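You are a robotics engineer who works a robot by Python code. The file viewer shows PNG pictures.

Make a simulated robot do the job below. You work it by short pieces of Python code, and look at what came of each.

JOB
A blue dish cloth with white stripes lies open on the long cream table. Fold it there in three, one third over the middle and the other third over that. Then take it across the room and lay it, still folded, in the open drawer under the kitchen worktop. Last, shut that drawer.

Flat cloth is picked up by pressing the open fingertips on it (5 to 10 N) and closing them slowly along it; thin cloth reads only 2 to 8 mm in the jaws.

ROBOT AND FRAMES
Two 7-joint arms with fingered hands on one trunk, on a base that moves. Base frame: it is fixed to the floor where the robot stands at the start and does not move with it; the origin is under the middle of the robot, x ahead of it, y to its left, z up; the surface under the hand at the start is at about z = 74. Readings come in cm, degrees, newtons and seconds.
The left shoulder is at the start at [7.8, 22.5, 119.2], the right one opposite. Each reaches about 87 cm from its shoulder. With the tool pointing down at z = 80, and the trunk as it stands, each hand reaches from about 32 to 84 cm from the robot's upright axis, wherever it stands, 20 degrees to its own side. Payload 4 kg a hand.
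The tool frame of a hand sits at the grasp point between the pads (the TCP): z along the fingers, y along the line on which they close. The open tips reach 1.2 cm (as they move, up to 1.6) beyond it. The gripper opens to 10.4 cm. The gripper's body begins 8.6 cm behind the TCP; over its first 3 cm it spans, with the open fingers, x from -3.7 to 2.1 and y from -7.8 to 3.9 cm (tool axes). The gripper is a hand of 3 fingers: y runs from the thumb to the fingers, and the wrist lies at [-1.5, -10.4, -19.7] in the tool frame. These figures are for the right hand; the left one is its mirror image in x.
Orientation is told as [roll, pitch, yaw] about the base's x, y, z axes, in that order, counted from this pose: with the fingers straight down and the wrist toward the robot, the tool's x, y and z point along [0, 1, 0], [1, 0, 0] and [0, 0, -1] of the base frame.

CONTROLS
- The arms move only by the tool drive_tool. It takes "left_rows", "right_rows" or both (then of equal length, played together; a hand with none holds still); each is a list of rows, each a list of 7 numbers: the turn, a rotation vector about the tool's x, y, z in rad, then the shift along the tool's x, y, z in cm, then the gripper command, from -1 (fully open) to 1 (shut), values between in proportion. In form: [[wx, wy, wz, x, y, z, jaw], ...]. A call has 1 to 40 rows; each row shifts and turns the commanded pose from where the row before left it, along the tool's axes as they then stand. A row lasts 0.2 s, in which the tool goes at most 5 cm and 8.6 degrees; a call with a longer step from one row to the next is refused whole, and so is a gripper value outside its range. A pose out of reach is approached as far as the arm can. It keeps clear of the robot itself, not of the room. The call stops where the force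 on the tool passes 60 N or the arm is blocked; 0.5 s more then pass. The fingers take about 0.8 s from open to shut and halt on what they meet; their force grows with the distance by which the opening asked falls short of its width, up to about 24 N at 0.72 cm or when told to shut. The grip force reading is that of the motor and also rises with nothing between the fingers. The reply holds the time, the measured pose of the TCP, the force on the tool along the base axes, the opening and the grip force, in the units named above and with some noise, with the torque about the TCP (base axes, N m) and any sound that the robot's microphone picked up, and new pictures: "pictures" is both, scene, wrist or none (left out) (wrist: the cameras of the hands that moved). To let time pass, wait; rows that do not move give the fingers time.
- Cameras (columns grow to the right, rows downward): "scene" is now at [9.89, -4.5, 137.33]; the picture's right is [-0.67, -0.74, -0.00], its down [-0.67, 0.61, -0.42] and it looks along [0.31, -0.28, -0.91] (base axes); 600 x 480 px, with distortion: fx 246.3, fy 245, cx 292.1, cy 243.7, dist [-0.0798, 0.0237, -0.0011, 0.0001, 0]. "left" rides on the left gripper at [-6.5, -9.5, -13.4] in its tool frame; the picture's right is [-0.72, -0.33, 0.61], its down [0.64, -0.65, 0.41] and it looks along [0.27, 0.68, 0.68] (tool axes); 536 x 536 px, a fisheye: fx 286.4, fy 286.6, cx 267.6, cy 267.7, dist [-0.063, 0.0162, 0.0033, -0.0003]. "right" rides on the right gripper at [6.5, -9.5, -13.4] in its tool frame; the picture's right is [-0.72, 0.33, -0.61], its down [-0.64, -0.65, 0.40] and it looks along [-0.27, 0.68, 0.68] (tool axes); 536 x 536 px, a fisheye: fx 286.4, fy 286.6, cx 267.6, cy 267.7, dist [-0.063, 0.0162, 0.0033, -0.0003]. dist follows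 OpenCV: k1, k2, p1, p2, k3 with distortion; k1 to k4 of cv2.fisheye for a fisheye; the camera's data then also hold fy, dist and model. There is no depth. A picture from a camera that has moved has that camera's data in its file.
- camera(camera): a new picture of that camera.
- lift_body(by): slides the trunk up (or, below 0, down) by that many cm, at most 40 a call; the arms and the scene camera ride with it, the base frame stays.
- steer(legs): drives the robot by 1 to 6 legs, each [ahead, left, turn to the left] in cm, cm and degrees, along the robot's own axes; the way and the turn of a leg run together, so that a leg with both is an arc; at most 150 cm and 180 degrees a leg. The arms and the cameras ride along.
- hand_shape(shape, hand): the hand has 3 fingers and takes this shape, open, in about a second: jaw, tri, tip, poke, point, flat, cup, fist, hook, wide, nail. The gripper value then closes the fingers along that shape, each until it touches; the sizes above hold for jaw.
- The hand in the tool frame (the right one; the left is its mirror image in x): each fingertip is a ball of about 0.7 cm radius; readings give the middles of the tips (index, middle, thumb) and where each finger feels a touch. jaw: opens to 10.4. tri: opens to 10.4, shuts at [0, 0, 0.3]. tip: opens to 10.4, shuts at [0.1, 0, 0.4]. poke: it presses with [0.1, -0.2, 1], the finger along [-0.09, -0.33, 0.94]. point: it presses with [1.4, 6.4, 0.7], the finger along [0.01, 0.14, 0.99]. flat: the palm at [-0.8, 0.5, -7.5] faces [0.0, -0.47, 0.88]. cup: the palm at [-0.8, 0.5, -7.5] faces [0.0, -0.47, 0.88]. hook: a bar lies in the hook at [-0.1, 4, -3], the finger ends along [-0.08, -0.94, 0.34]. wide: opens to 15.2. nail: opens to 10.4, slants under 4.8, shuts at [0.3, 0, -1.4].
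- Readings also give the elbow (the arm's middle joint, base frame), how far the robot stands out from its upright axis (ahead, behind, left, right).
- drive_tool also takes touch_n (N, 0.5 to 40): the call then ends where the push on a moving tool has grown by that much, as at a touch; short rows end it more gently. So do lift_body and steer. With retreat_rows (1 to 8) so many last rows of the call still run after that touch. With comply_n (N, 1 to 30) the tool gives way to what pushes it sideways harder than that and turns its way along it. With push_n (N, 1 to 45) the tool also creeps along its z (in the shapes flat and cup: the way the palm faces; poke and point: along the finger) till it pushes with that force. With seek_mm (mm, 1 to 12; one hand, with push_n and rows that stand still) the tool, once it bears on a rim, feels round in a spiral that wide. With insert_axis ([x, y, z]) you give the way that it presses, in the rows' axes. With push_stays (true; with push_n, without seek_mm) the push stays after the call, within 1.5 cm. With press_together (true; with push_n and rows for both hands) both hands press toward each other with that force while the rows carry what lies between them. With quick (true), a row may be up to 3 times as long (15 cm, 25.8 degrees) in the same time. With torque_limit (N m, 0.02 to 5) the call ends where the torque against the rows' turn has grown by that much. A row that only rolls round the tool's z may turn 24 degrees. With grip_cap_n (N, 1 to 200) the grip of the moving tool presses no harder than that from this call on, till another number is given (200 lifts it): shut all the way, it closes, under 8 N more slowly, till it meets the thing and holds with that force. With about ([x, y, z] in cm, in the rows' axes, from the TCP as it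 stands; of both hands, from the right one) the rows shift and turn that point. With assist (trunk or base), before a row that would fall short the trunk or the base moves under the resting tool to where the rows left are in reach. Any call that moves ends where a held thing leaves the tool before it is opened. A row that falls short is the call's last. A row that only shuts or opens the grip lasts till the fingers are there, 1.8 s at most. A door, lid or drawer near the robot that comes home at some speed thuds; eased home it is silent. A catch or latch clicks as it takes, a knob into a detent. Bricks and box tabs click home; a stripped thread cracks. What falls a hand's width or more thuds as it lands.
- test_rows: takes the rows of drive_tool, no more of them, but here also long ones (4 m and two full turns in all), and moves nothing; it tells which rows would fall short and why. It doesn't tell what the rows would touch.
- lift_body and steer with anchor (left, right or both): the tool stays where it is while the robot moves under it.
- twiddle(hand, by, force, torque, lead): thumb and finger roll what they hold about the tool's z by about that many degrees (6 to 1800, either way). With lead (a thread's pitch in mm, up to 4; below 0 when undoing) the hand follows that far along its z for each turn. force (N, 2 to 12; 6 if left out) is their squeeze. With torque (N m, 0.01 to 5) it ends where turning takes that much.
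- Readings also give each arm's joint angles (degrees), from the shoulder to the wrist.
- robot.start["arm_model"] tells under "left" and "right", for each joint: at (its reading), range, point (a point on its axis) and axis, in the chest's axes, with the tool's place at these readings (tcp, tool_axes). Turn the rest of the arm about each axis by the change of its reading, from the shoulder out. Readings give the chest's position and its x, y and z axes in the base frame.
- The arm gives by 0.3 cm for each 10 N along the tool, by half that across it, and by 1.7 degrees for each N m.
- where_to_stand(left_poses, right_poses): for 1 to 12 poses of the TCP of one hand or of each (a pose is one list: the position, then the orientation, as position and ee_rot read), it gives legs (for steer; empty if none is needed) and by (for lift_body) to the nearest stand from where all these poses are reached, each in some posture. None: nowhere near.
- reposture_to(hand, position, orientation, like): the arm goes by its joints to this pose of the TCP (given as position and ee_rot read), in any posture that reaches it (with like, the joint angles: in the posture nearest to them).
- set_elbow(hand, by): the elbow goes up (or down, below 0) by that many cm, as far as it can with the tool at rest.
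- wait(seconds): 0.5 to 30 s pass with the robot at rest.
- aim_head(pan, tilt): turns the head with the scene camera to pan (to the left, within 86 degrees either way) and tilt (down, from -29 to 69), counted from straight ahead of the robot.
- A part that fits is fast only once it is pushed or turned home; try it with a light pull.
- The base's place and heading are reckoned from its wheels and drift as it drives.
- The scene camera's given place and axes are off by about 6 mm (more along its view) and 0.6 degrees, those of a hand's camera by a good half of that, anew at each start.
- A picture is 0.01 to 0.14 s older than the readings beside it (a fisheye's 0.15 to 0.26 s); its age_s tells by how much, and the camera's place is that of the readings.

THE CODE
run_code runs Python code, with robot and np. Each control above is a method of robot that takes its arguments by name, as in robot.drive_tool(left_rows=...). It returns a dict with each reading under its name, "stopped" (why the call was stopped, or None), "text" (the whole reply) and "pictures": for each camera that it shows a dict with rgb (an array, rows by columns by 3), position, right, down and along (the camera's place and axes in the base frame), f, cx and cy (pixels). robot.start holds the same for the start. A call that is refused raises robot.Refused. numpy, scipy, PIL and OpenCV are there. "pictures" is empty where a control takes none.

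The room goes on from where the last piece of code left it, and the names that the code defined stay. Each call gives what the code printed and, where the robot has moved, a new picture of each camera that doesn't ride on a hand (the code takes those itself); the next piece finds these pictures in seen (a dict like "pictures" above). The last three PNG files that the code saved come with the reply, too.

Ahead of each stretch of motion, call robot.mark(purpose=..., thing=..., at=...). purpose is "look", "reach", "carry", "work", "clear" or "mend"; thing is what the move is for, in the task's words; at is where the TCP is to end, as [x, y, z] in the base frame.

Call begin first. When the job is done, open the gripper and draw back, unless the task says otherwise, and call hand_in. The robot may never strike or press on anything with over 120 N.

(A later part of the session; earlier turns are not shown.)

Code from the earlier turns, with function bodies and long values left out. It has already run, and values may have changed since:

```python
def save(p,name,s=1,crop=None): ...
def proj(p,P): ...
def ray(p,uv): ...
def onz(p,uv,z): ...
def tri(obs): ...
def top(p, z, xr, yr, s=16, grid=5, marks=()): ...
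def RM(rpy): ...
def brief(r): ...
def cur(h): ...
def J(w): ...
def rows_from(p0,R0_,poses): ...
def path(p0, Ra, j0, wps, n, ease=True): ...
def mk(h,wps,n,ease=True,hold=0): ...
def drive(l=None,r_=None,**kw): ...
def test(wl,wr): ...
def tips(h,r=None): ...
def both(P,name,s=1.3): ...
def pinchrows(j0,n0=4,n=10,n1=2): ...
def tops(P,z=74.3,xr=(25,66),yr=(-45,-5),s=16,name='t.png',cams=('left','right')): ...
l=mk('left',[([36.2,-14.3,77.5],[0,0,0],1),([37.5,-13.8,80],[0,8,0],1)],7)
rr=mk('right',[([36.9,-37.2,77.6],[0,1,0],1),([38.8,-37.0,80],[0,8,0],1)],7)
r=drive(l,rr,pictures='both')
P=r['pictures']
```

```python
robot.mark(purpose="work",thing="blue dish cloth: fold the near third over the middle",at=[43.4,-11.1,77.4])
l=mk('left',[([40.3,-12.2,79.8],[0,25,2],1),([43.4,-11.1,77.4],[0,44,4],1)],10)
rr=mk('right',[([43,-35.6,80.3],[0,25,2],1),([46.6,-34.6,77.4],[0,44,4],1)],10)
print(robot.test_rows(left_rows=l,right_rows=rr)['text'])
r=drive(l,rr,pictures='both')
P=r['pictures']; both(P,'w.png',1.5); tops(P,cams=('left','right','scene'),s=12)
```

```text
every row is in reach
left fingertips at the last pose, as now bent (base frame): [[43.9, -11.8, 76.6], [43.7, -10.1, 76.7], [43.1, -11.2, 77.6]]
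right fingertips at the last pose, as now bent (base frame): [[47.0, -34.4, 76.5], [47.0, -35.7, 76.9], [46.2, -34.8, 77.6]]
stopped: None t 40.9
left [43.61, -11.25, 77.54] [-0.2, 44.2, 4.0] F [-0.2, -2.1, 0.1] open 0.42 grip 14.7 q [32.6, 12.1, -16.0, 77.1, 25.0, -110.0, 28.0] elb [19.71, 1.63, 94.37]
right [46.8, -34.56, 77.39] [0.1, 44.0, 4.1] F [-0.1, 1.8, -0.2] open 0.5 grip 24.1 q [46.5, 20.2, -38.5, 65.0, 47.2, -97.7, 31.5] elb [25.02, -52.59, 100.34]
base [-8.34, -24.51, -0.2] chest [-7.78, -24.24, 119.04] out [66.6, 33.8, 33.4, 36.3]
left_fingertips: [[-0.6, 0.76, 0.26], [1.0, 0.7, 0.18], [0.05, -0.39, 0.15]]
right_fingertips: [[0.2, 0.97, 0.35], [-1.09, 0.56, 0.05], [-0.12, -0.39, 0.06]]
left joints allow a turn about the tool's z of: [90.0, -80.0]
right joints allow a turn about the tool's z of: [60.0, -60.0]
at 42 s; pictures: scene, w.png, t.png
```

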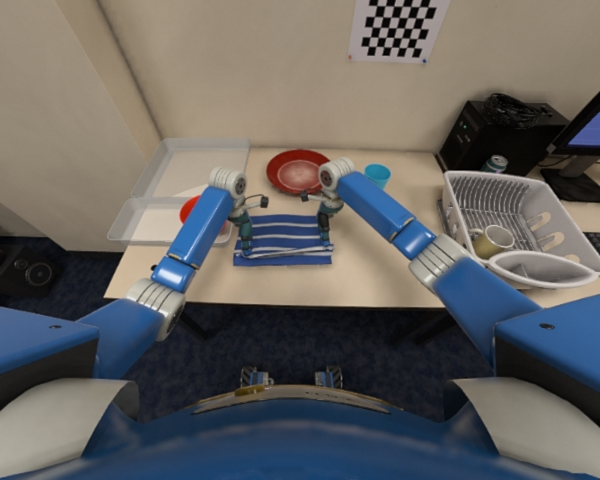

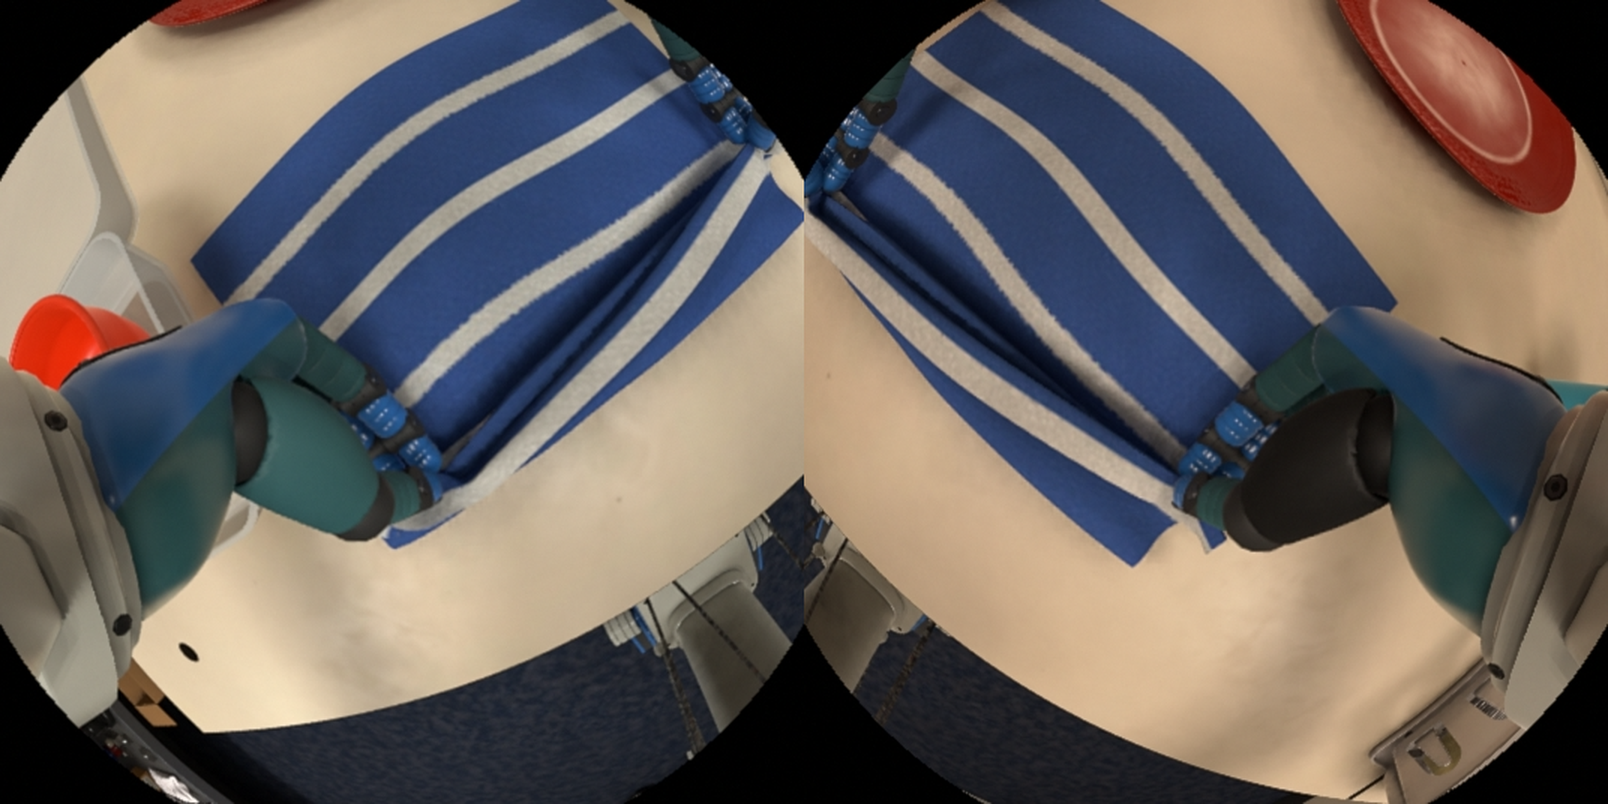

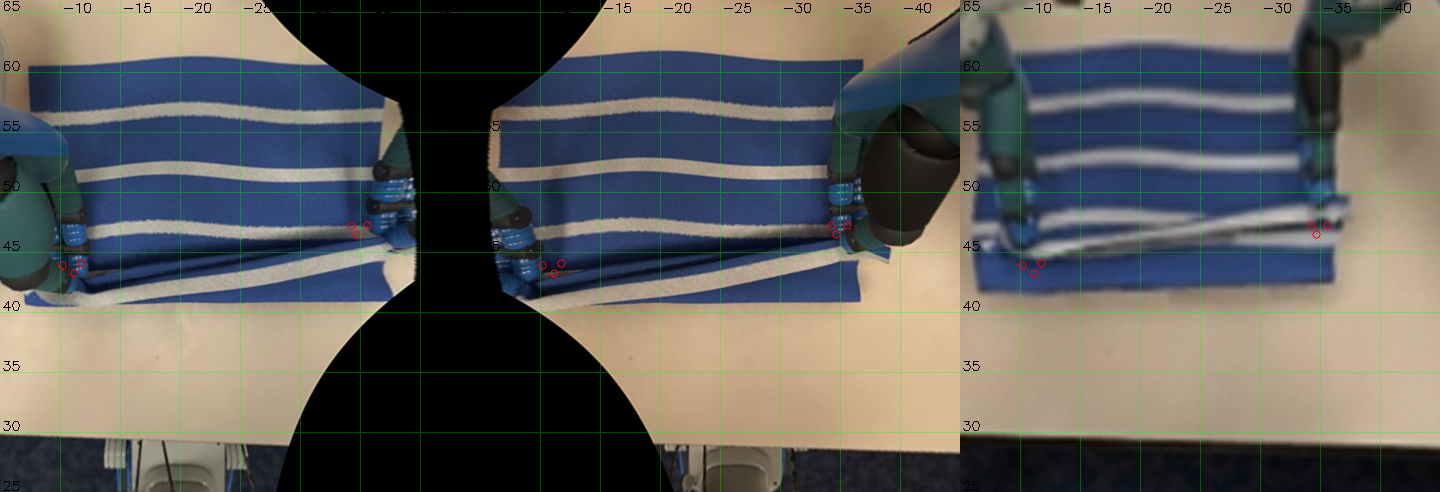

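```python
robot.mark(purpose="work",thing="blue dish cloth: lay the near third down",at=[48.5,-11.1,77.2])
l=mk('left',[([44.8,-11.2,77.0],[0,42,2],1),([48.5,-11.2,77.0],[0,22,0],J(4.0))],8)
rr=mk('right',[([46.8,-34.4,77.0],[0,42,2],1),([50,-34.2,77.0],[0,22,0],J(4.0))],8)
r=drive(l,rr,pictures='both')
print(tips('left').round(1),tips('right').round(1))
P=r['pictures']; both(P,'w.png',1.5); tops(P,cams=('left','right','scene'),s=12)
```

```text
stopped: None t 44.3
left [48.37, -11.08, 76.82] [0.1, 22.1, 0.1] F [0.8, -0.8, -0.3] open 3.81 grip 0.0 q [27.8, 14.7, -19.6, 86.6, 17.2, -93.0, 26.3] elb [17.17, 3.62, 92.85]
right [49.74, -34.25, 76.91] [-0.1, 22.2, 0.0] F [-0.4, -0.2, 0.5] open 3.99 grip 0.1 q [39.2, 24.8, -39.6, 81.9, 33.5, -85.5, 42.2] elb [21.92, -55.79, 97.78]
base [-8.35, -24.5, -0.2] chest [-7.8, -24.23, 119.04] out [65.0, 33.8, 35.3, 39.5]
left_fingertips: [[-0.62, 2.62, 0.4], [1.12, 2.67, 0.39], [0.01, -2.68, 0.28]]
right_fingertips: [[0.65, 2.74, 0.41], [-1.11, 2.71, 0.41], [-0.13, -2.77, 0.34]]
left joints allow a turn about the tool's z of: [100.0, -100.0]
right joints allow a turn about the tool's z of: [90.0, -90.0]
[[ 50.6 -11.7  75.5]
 [ 50.7 -10.   75.5]
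 [ 45.8 -11.1  77.6]] [[ 52.1 -33.6  75.5]
 [ 52.1 -35.4  75.5]
 [ 47.  -34.4  77.6]]
at 44 s; pictures: scene, w.png, t.png
```

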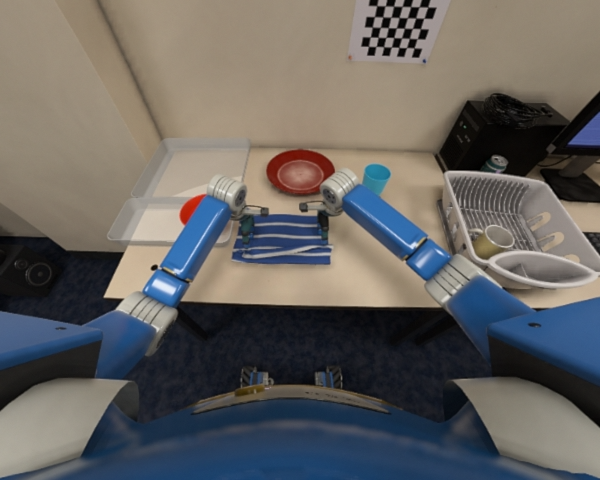

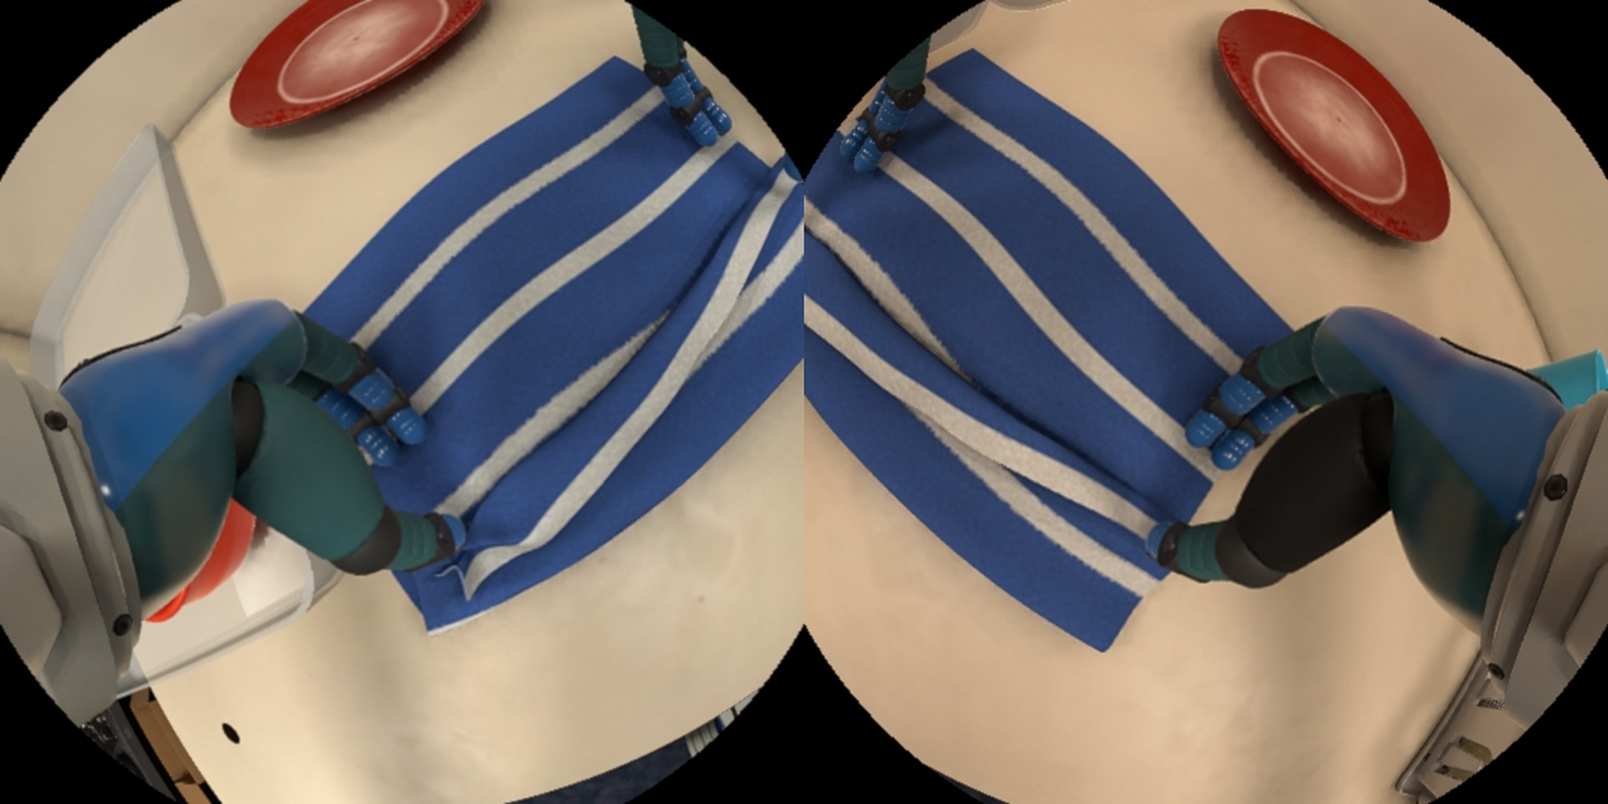

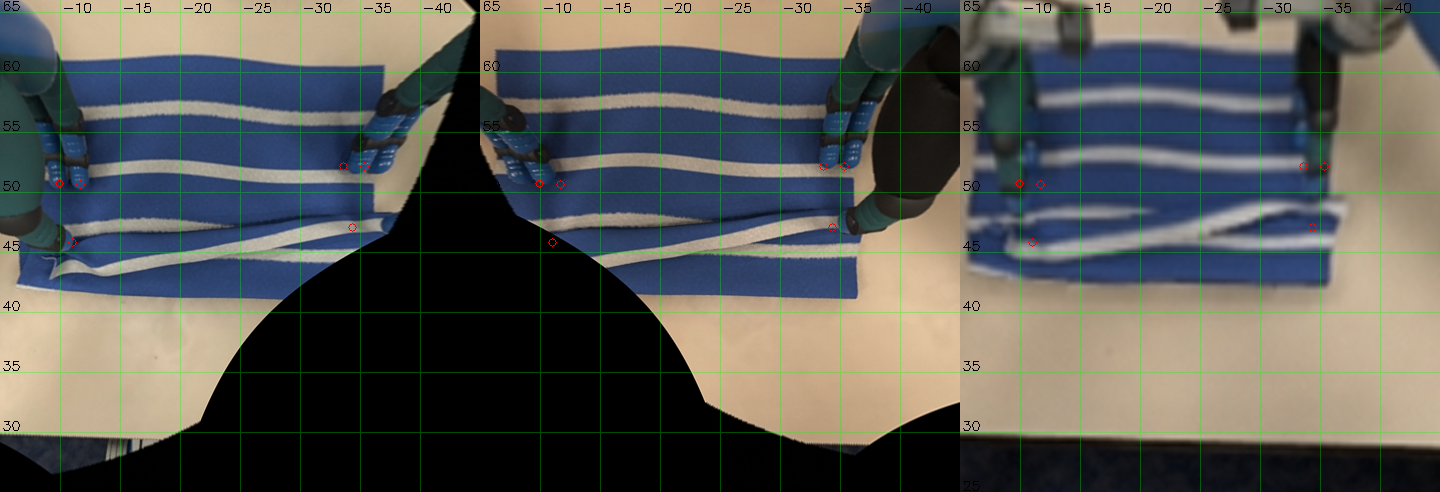

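```python
def pics(cams=('left','right','scene')):
    return {c:robot.camera(camera=c)['pictures'][c] for c in cams}
P=pics()
save(P['left'],'c1.png',5,(230,260,460,440)); save(P['right'],'c2.png',5,(80,260,320,450)); save(P['scene'],'c3.png',9,(220,205,345,275))
```

```text
at 44 s; pictures: c1.png, c2.png, c3.png
```

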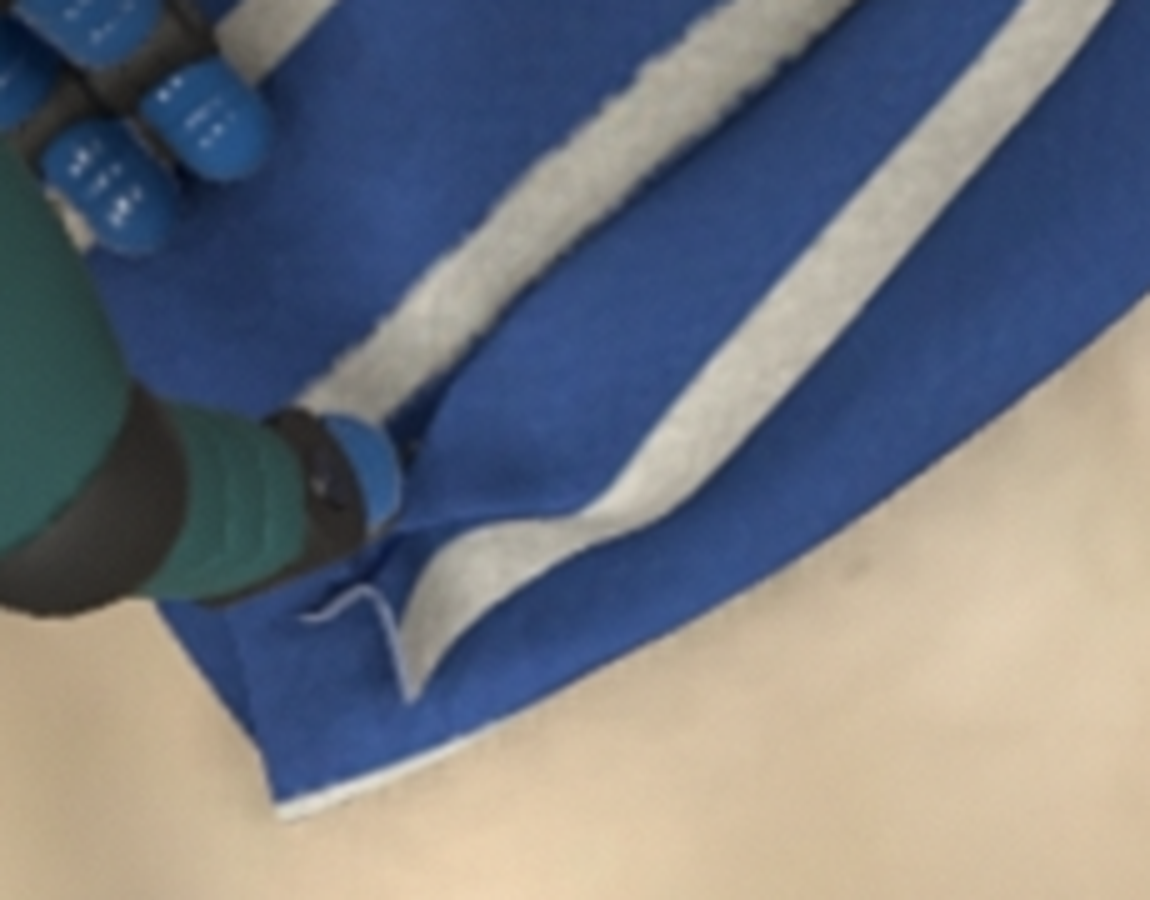

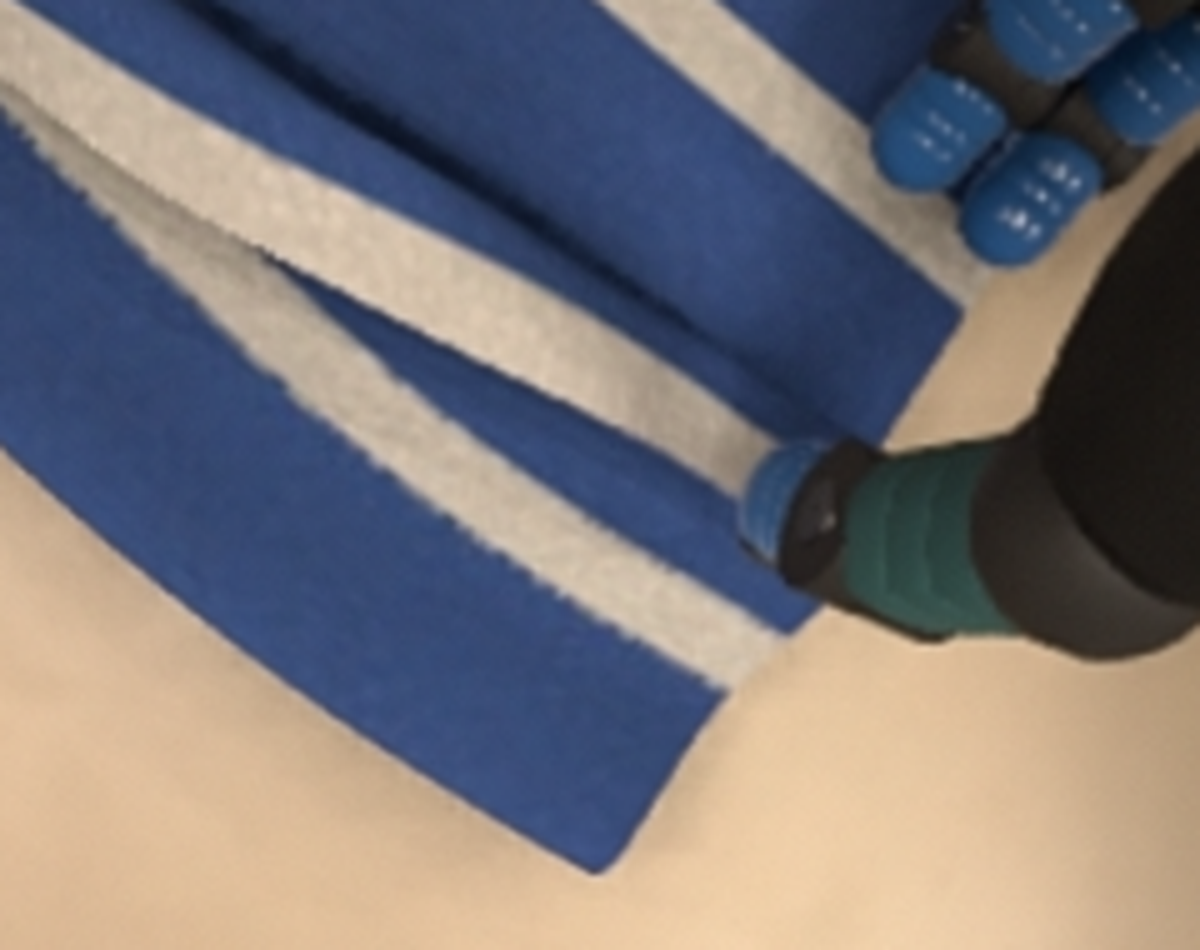

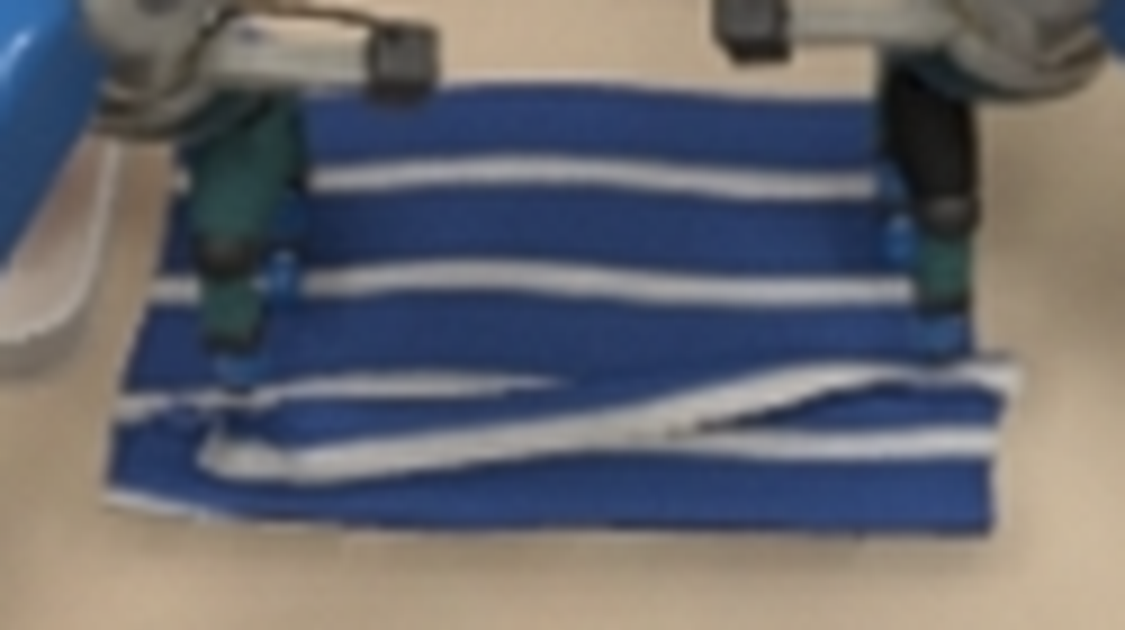

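```python
def sc(u,v): return (220+u/9-0.5,205+v/9-0.5)
def lc(u,v): return (230+u/5-0.5,260+v/5-0.5)
def rc(u,v): return (80+u/5-0.5,260+v/5-0.5)
# scene offset from features that lie on the table
print('fold L',onz(P['left'],lc(283,818),74.6),onz(P['scene'],sc(106,497),74.6))
print('fold R',onz(P['right'],rc(598,873),74.6),onz(P['scene'],sc(990,533),74.6))
print('stripe R',onz(P['right'],rc(758,662),74.8),onz(P['scene'],sc(997,438),74.8))
Sx=dict(P['scene']); 
a=onz(P['left'],lc(283,818),74.6)-onz(P['scene'],sc(106,497),74.6); b=onz(P['right'],rc(598,873),74.6)-onz(P['scene'],sc(990,533),74.6)
SOFF=(a+b)/2; print(SOFF); Sx['position']=P['scene']['position']+SOFF
print('corner',tri([(P['left'],lc(410,697)),(Sx,sc(203,460))]))
print(P['left']['position'],P['right']['position'])
for z in (75,76,77):
    print(z,[onz(P['left'],lc(*q),z).round(1) for q in ((410,697),(520,575),(660,510),(900,270),(372,590),(305,615))])
    print(z,'scene',[onz(Sx,sc(*q),z).round(1) for q in ((203,460),(300,483),(450,462),(650,432),(850,385),(1015,388))])
    print(z,'right',[onz(P['right'],rc(*q),z).round(1) for q in ((10,90),(270,255),(500,385),(735,497))])
save(np.hstack([top(q,76,(38,54),(-40,-4),s=20,grid=2) for q in (P['left'],P['right'])]),'t.png')
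save(top(Sx,76,(38,54),(-40,-4),s=20,grid=2),'t2.png')
```

```text
fold L [42.18938294 -6.50808187 74.6       ] [43.53971089 -5.81708325 74.6       ]
fold R [ 41.28319289 -36.17242747  74.6       ] [ 42.13150071 -35.5376496   74.6       ]
stripe R [ 45.27058409 -36.20711259  74.8       ] [ 45.78569455 -36.06826617  74.8       ]
[-1.09931788 -0.66288824  0.        ]
corner (array([42.99309384, -9.97585343, 76.08613232]), [0.01, 0.01])
[ 44.55 -17.66  92.73] [ 46.21 -27.71  92.87]
75 [array([42.9, -9.5, 75. ]), array([ 43.5, -11.7,  75. ]), array([ 43.2, -13.7,  75. ]), array([ 43.7, -17.9,  75. ]), array([44.4, -9.9, 75. ]), array([44.7, -8.9, 75. ])]
75 scene [array([43.7, -9.7, 75. ]), array([ 42.8, -13.1,  75. ]), array([ 43.6, -18.1,  75. ]), array([ 44.8, -24.9,  75. ]), array([ 46.8, -31.8,  75. ]), array([ 46.6, -37.5,  75. ])]
75 right [array([ 45.2, -23.9,  75. ]), array([ 45.8, -27.8,  75. ]), array([ 46.4, -31.1,  75. ]), array([ 47. , -34.5,  75. ])]
76 [array([43. , -9.9, 76. ]), array([ 43.6, -12.1,  76. ]), array([ 43.2, -13.9,  76. ]), array([ 43.8, -17.9,  76. ]), array([ 44.5, -10.4,  76. ]), array([44.7, -9.4, 76. ])]
76 scene [array([43.1, -9.9, 76. ]), array([ 42.2, -13.3,  76. ]), array([ 43. , -18.2,  76. ]), array([ 44.2, -24.9,  76. ]), array([ 46.1, -31.7,  76. ]), array([ 45.9, -37.3,  76. ])]
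76 right [array([ 45.2, -24.1,  76. ]), array([ 45.9, -27.8,  76. ]), array([ 46.4, -30.9,  76. ]), array([ 47. , -34.1,  76. ])]
77 [array([ 43.1, -10.4,  77. ]), array([ 43.6, -12.4,  77. ]), array([ 43.3, -14.2,  77. ]), array([ 43.8, -17.9,  77. ]), array([ 44.5, -10.8,  77. ]), array([44.6, -9.9, 77. ])]
77 scene [array([ 42.4, -10.2,  77. ]), array([ 41.5, -13.5,  77. ]), array([ 42.4, -18.3,  77. ]), array([ 43.5, -24.9,  77. ]), array([ 45.4, -31.6,  77. ]), array([ 45.3, -37.1,  77. ])]
77 right [array([ 45.3, -24.3,  77. ]), array([ 45.9, -27.8,  77. ]), array([ 46.4, -30.7,  77. ]), array([ 46.9, -33.7,  77. ])]
at 44 s; pictures: t.png, t2.png
```

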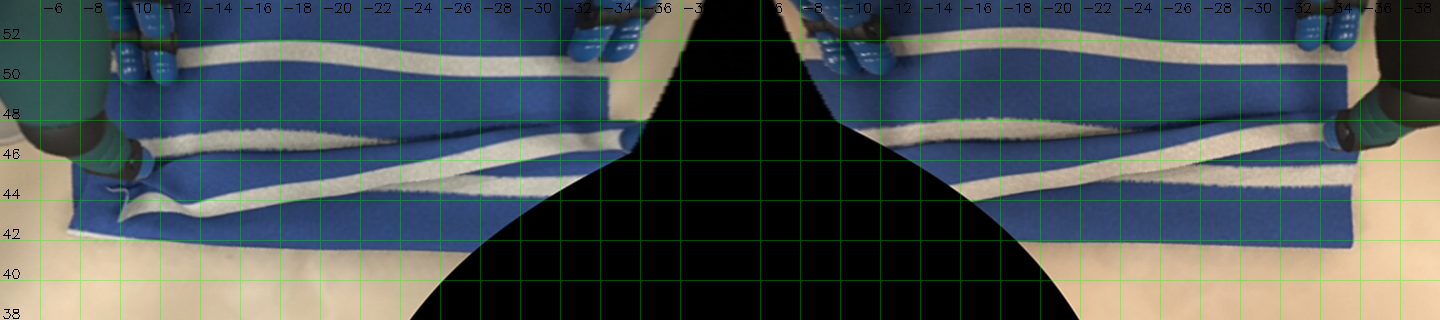

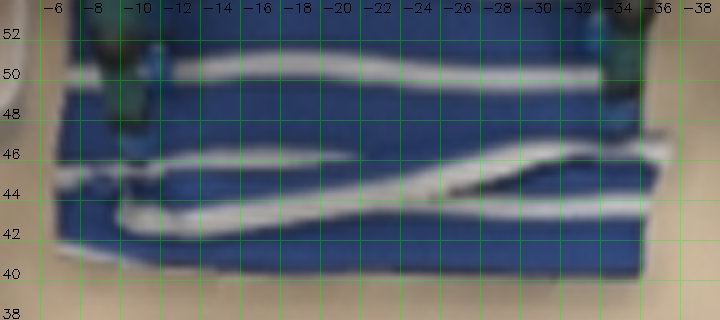

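```python
TH=np.array([0,-2.75,0.3])
def th(p,tilt,w=4.0,yaw=0): return (np.array(p,float)-RM([0,tilt,yaw])@TH,[0,tilt,yaw],J(w))
robot.mark(purpose="mend",thing="blue dish cloth: smooth the turned-back hem",at=[44.3,-10.8,76.8])
l=mk('left',[th((43.2,-10.9,78.2),3),th((41.0,-10.8,77.1),-11),th((41.4,-10.8,75.85),-15)],9)
rr=mk('right',[th((45.8,-34,78.3),3),th((44.0,-33.6,77.1),-11),th((44.4,-33.5,75.9),-15)],9)
r=drive(l,rr,pictures='both')
print(tips('left').round(1),tips('right').round(1))
P=r['pictures']; both(P,'w.png',1.5); tops(P,z=75.5,cams=('left','right','scene'),s=12)
```

```text
stopped: None t 47.2
left [43.99, -10.85, 76.85] [0.1, -15.0, -0.1] F [-0.2, 0.9, -0.1] open 3.85 grip 0.1 q [0.2, 19.8, -28.0, 114.2, -12.3, -61.1, 38.3] elb [1.5, 7.85, 88.27]
right [47.1, -33.54, 76.87] [-0.1, -15.1, 0.0] F [0.6, 0.1, -0.1] open 4.0 grip 0.0 q [20.2, 31.4, -48.6, 107.6, -9.7, -67.5, 63.8] elb [12.47, -60.65, 92.96]
base [-8.35, -24.51, -0.2] chest [-7.75, -24.28, 118.83] out [60.4, 33.9, 39.2, 44.0]
left_fingertips: [[-0.62, 2.62, 0.4], [1.12, 2.67, 0.39], [0.03, -2.77, 0.31]]
right_fingertips: [[0.65, 2.74, 0.41], [-1.11, 2.71, 0.41], [-0.13, -2.77, 0.34]]
left joints allow a turn about the tool's z of: [310.0, -50.0]
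right joints allow a turn about the tool's z of: [90.0, -70.0]
[[ 46.6 -11.5  77.1]
 [ 46.7  -9.7  77.2]
 [ 41.4 -10.8  75.8]] [[ 49.9 -32.9  77.2]
 [ 49.8 -34.7  77.2]
 [ 44.5 -33.7  75.8]]
at 47 s; pictures: scene, w.png, t.png
```

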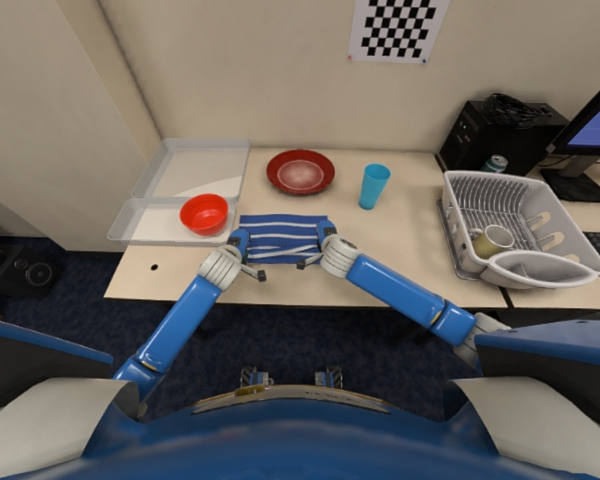

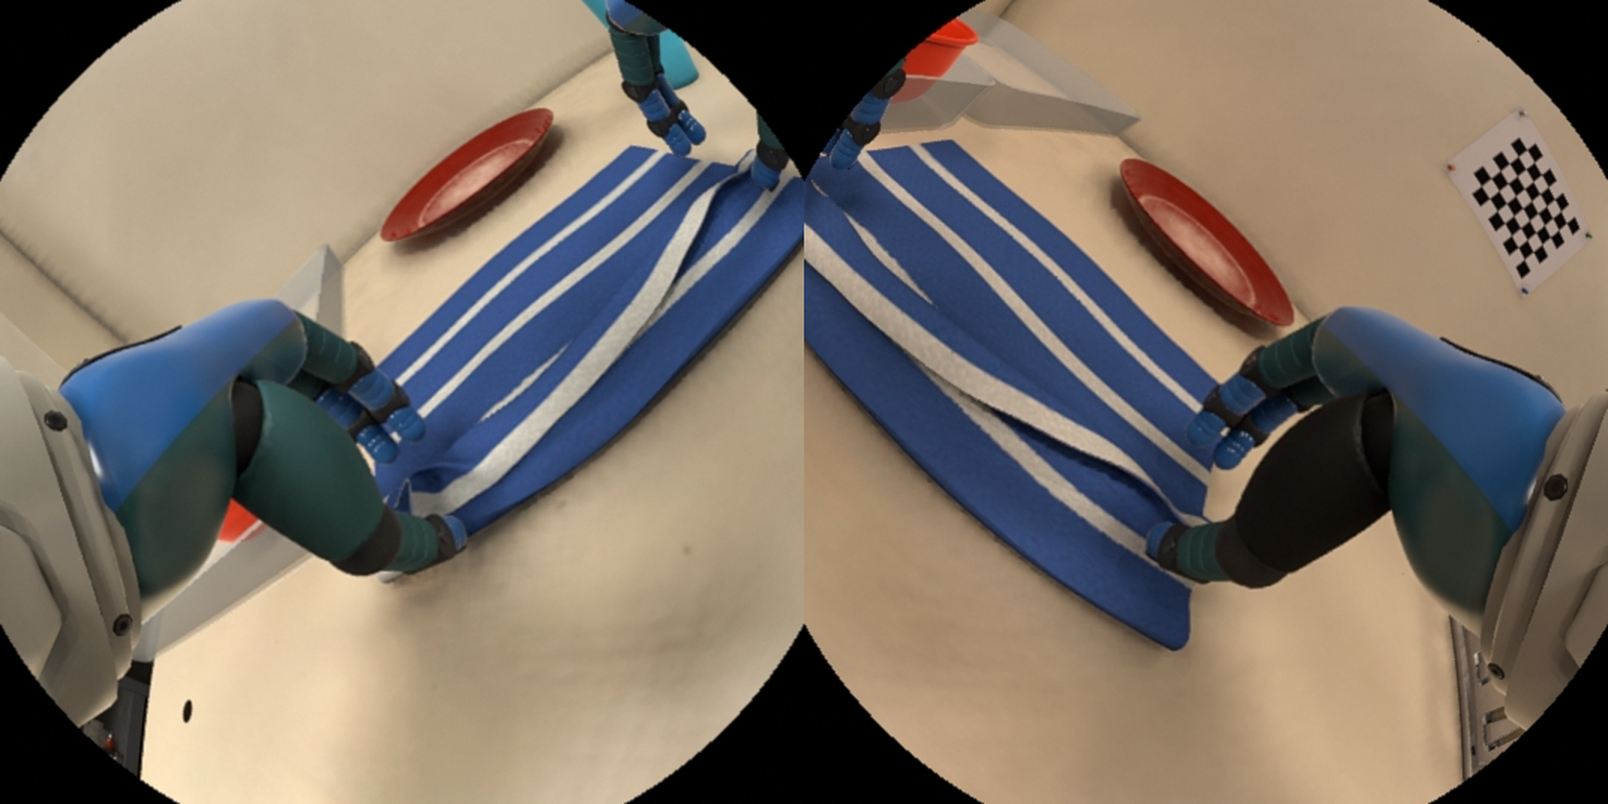

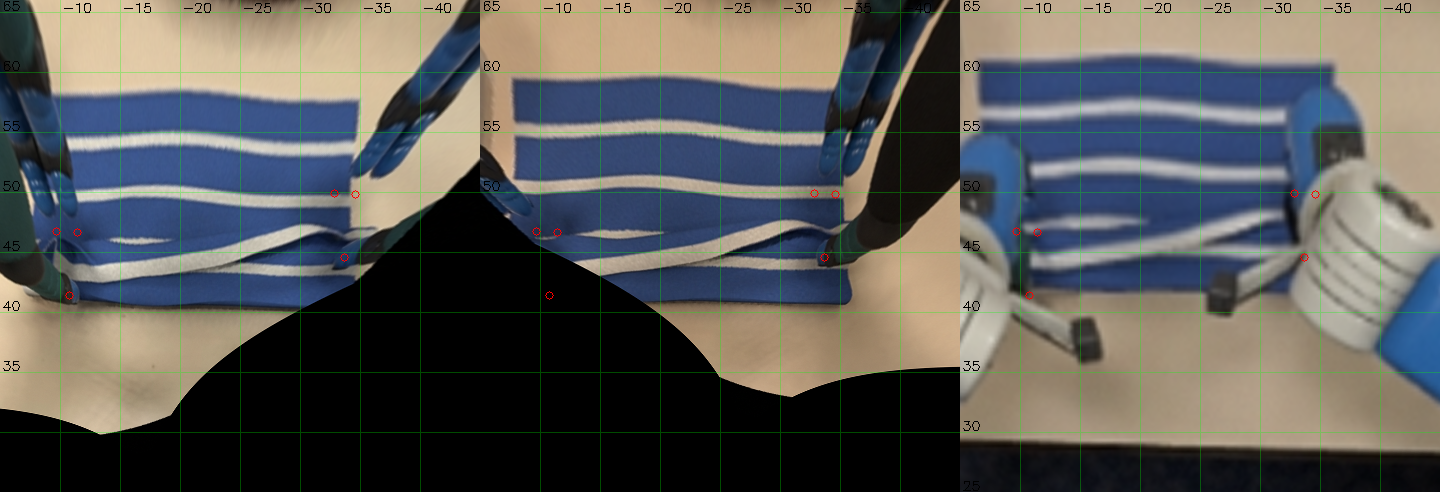

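```python
save(P['left'],'c1.png',7,(230,270,370,400)); save(P['right'],'c2.png',6,(140,260,320,450))
print(P['left']['position'])
```

```text
[ 31.32 -17.16  87.3 ]
at 47 s; pictures: c1.png, c2.png
```

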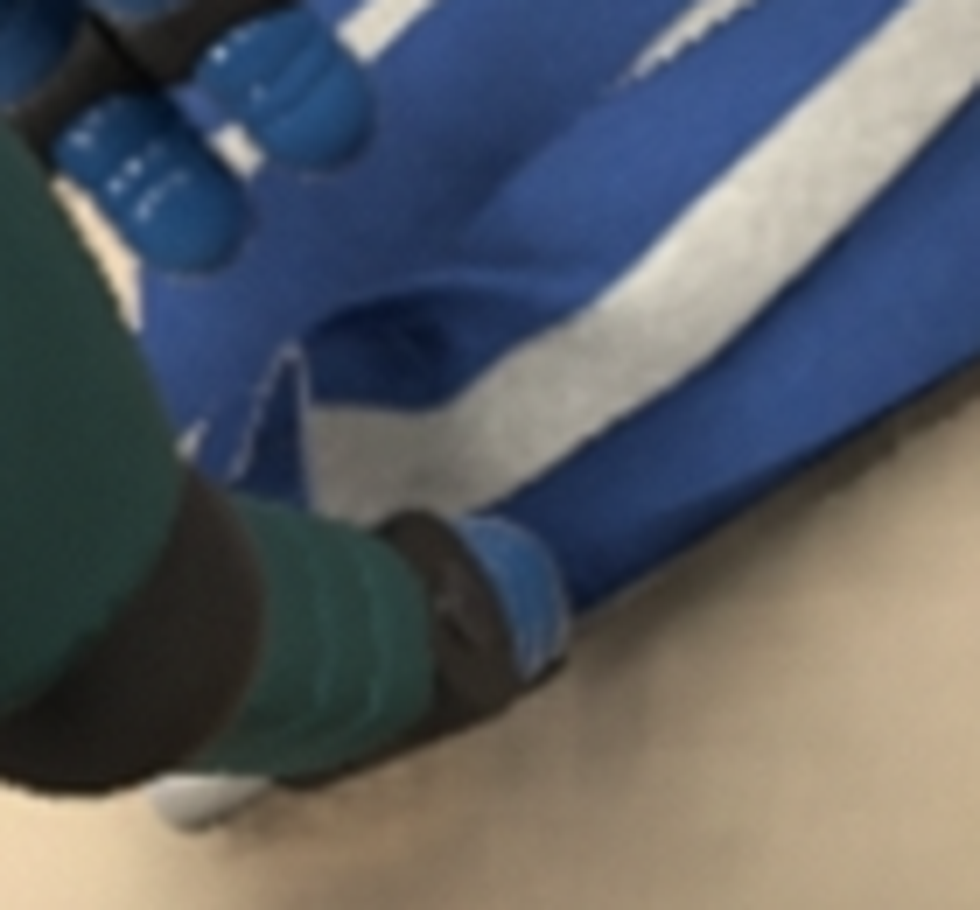

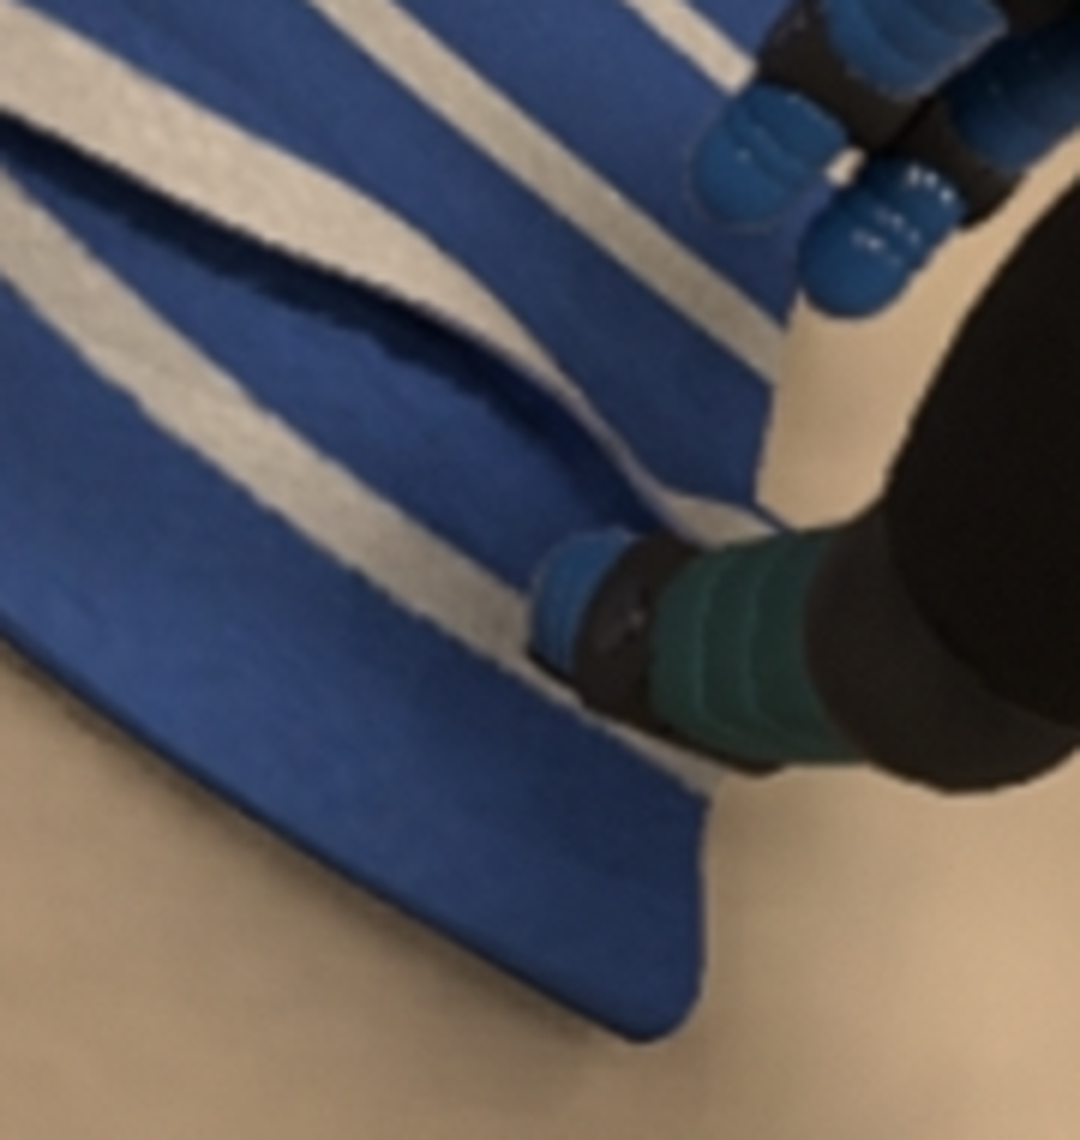

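```python
Pn=P
old=dict(Pn['left']); old['position']=np.array([44.55,-17.66,92.73])
Rold=RM([0.1,22.1,0.1]); Rnew=RM([0.1,-15.0,-0.1])
for k in ('right','down','along'): old[k]=Rold@Rnew.T@Pn['left'][k]
def lc2(u,v): return (230+u/7-0.5,270+v/7-0.5)
print('peak',tri([(old,lc(372,590)),(Pn['left'],lc2(291,347))]))
for z in (74.8,75.2,75.6,76):
    print(z,'old',[onz(old,lc(*q),z)[:2].round(1) for q in ((410,697),(520,575),(660,510),(900,270))])
    print(z,'new',[onz(Pn['left'],lc2(*q),z)[:2].round(1) for q in ((490,503),(710,358),(975,95))])
```

```text
peak (array([ 44.44159028, -10.58421353,  76.81653805]), [0.12, 0.12])
74.8 old [array([42.9, -9.4]), array([ 43.5, -11.7]), array([ 43.1, -13.7]), array([ 43.7, -17.9])]
74.8 new [array([ 43.4, -10.8]), array([ 43.1, -13.3]), array([ 43.6, -16.5])]
75.2 old [array([42.9, -9.6]), array([ 43.5, -11.8]), array([ 43.2, -13.8]), array([ 43.7, -17.9])]
75.2 new [array([ 43., -11.]), array([ 42.8, -13.4]), array([ 43.2, -16.6])]
75.6 old [array([42.9, -9.8]), array([ 43.5, -11.9]), array([ 43.2, -13.9]), array([ 43.7, -17.9])]
75.6 new [array([ 42.6, -11.2]), array([ 42.4, -13.6]), array([ 42.8, -16.6])]
76 old [array([ 43., -10.]), array([ 43.6, -12.1]), array([ 43.2, -14. ]), array([ 43.8, -17.9])]
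76 new [array([ 42.2, -11.4]), array([ 42. , -13.7]), array([ 42.4, -16.6])]
at 47 s; pictures: none, as the robot has not moved
```

```python
robot.mark(purpose="mend",thing="blue dish cloth: smooth the turned-back hem",at=[54,-10,77])
l=mk('left',[th((43.2,-10.9,75.7),-15),th((45.2,-10.6,76.0),-15),th((47.5,-10.2,75.9),-15),th((51.3,-9.8,75.9),-15)],14,ease=False)
rr=mk('right',[th((46,-32.6,75.7),-15),th((47.8,-31.6,75.7),-15),th((49.5,-30.8,75.8),-15),th((52,-30.6,75.9),-15)],14,ease=False)
r=drive(l,rr,pictures='both')
print(tips('left').round(1),tips('right').round(1))
P=r['pictures']; both(P,'w.png',1.5); tops(P,z=74.6,cams=('left','right','scene'),s=12)
```

```text
stopped: None t 50.6
left [53.89, -9.81, 76.94] [0.1, -15.0, -0.1] F [-0.4, -0.9, -1.5] open 3.85 grip 0.0 q [14.8, 18.8, -24.5, 96.6, -4.9, -56.7, 36.3] elb [10.52, 6.55, 90.42]
right [54.4, -30.54, 76.94] [-0.1, -15.1, 0.0] F [-0.4, 0.2, -0.6] open 4.0 grip 0.1 q [30.1, 23.9, -47.7, 91.2, -6.3, -63.0, 62.0] elb [17.97, -56.15, 94.43]
base [-8.35, -24.5, -0.2] chest [-7.73, -24.17, 118.85] out [67.8, 33.9, 38.5, 39.5]
left_fingertips: [[-0.62, 2.62, 0.4], [1.12, 2.67, 0.39], [0.03, -2.77, 0.31]]
right_fingertips: [[0.65, 2.74, 0.41], [-1.11, 2.71, 0.41], [-0.13, -2.77, 0.34]]
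left joints allow a turn about the tool's z of: [210.0, -60.0]
right joints allow a turn about the tool's z of: [140.0, -60.0]
[[ 56.5 -10.4  77.2]
 [ 56.6  -8.7  77.3]
 [ 51.3  -9.8  75.9]] [[ 57.2 -29.9  77.3]
 [ 57.1 -31.7  77.3]
 [ 51.8 -30.7  75.9]]
at 51 s; pictures: scene, w.png, t.png
```

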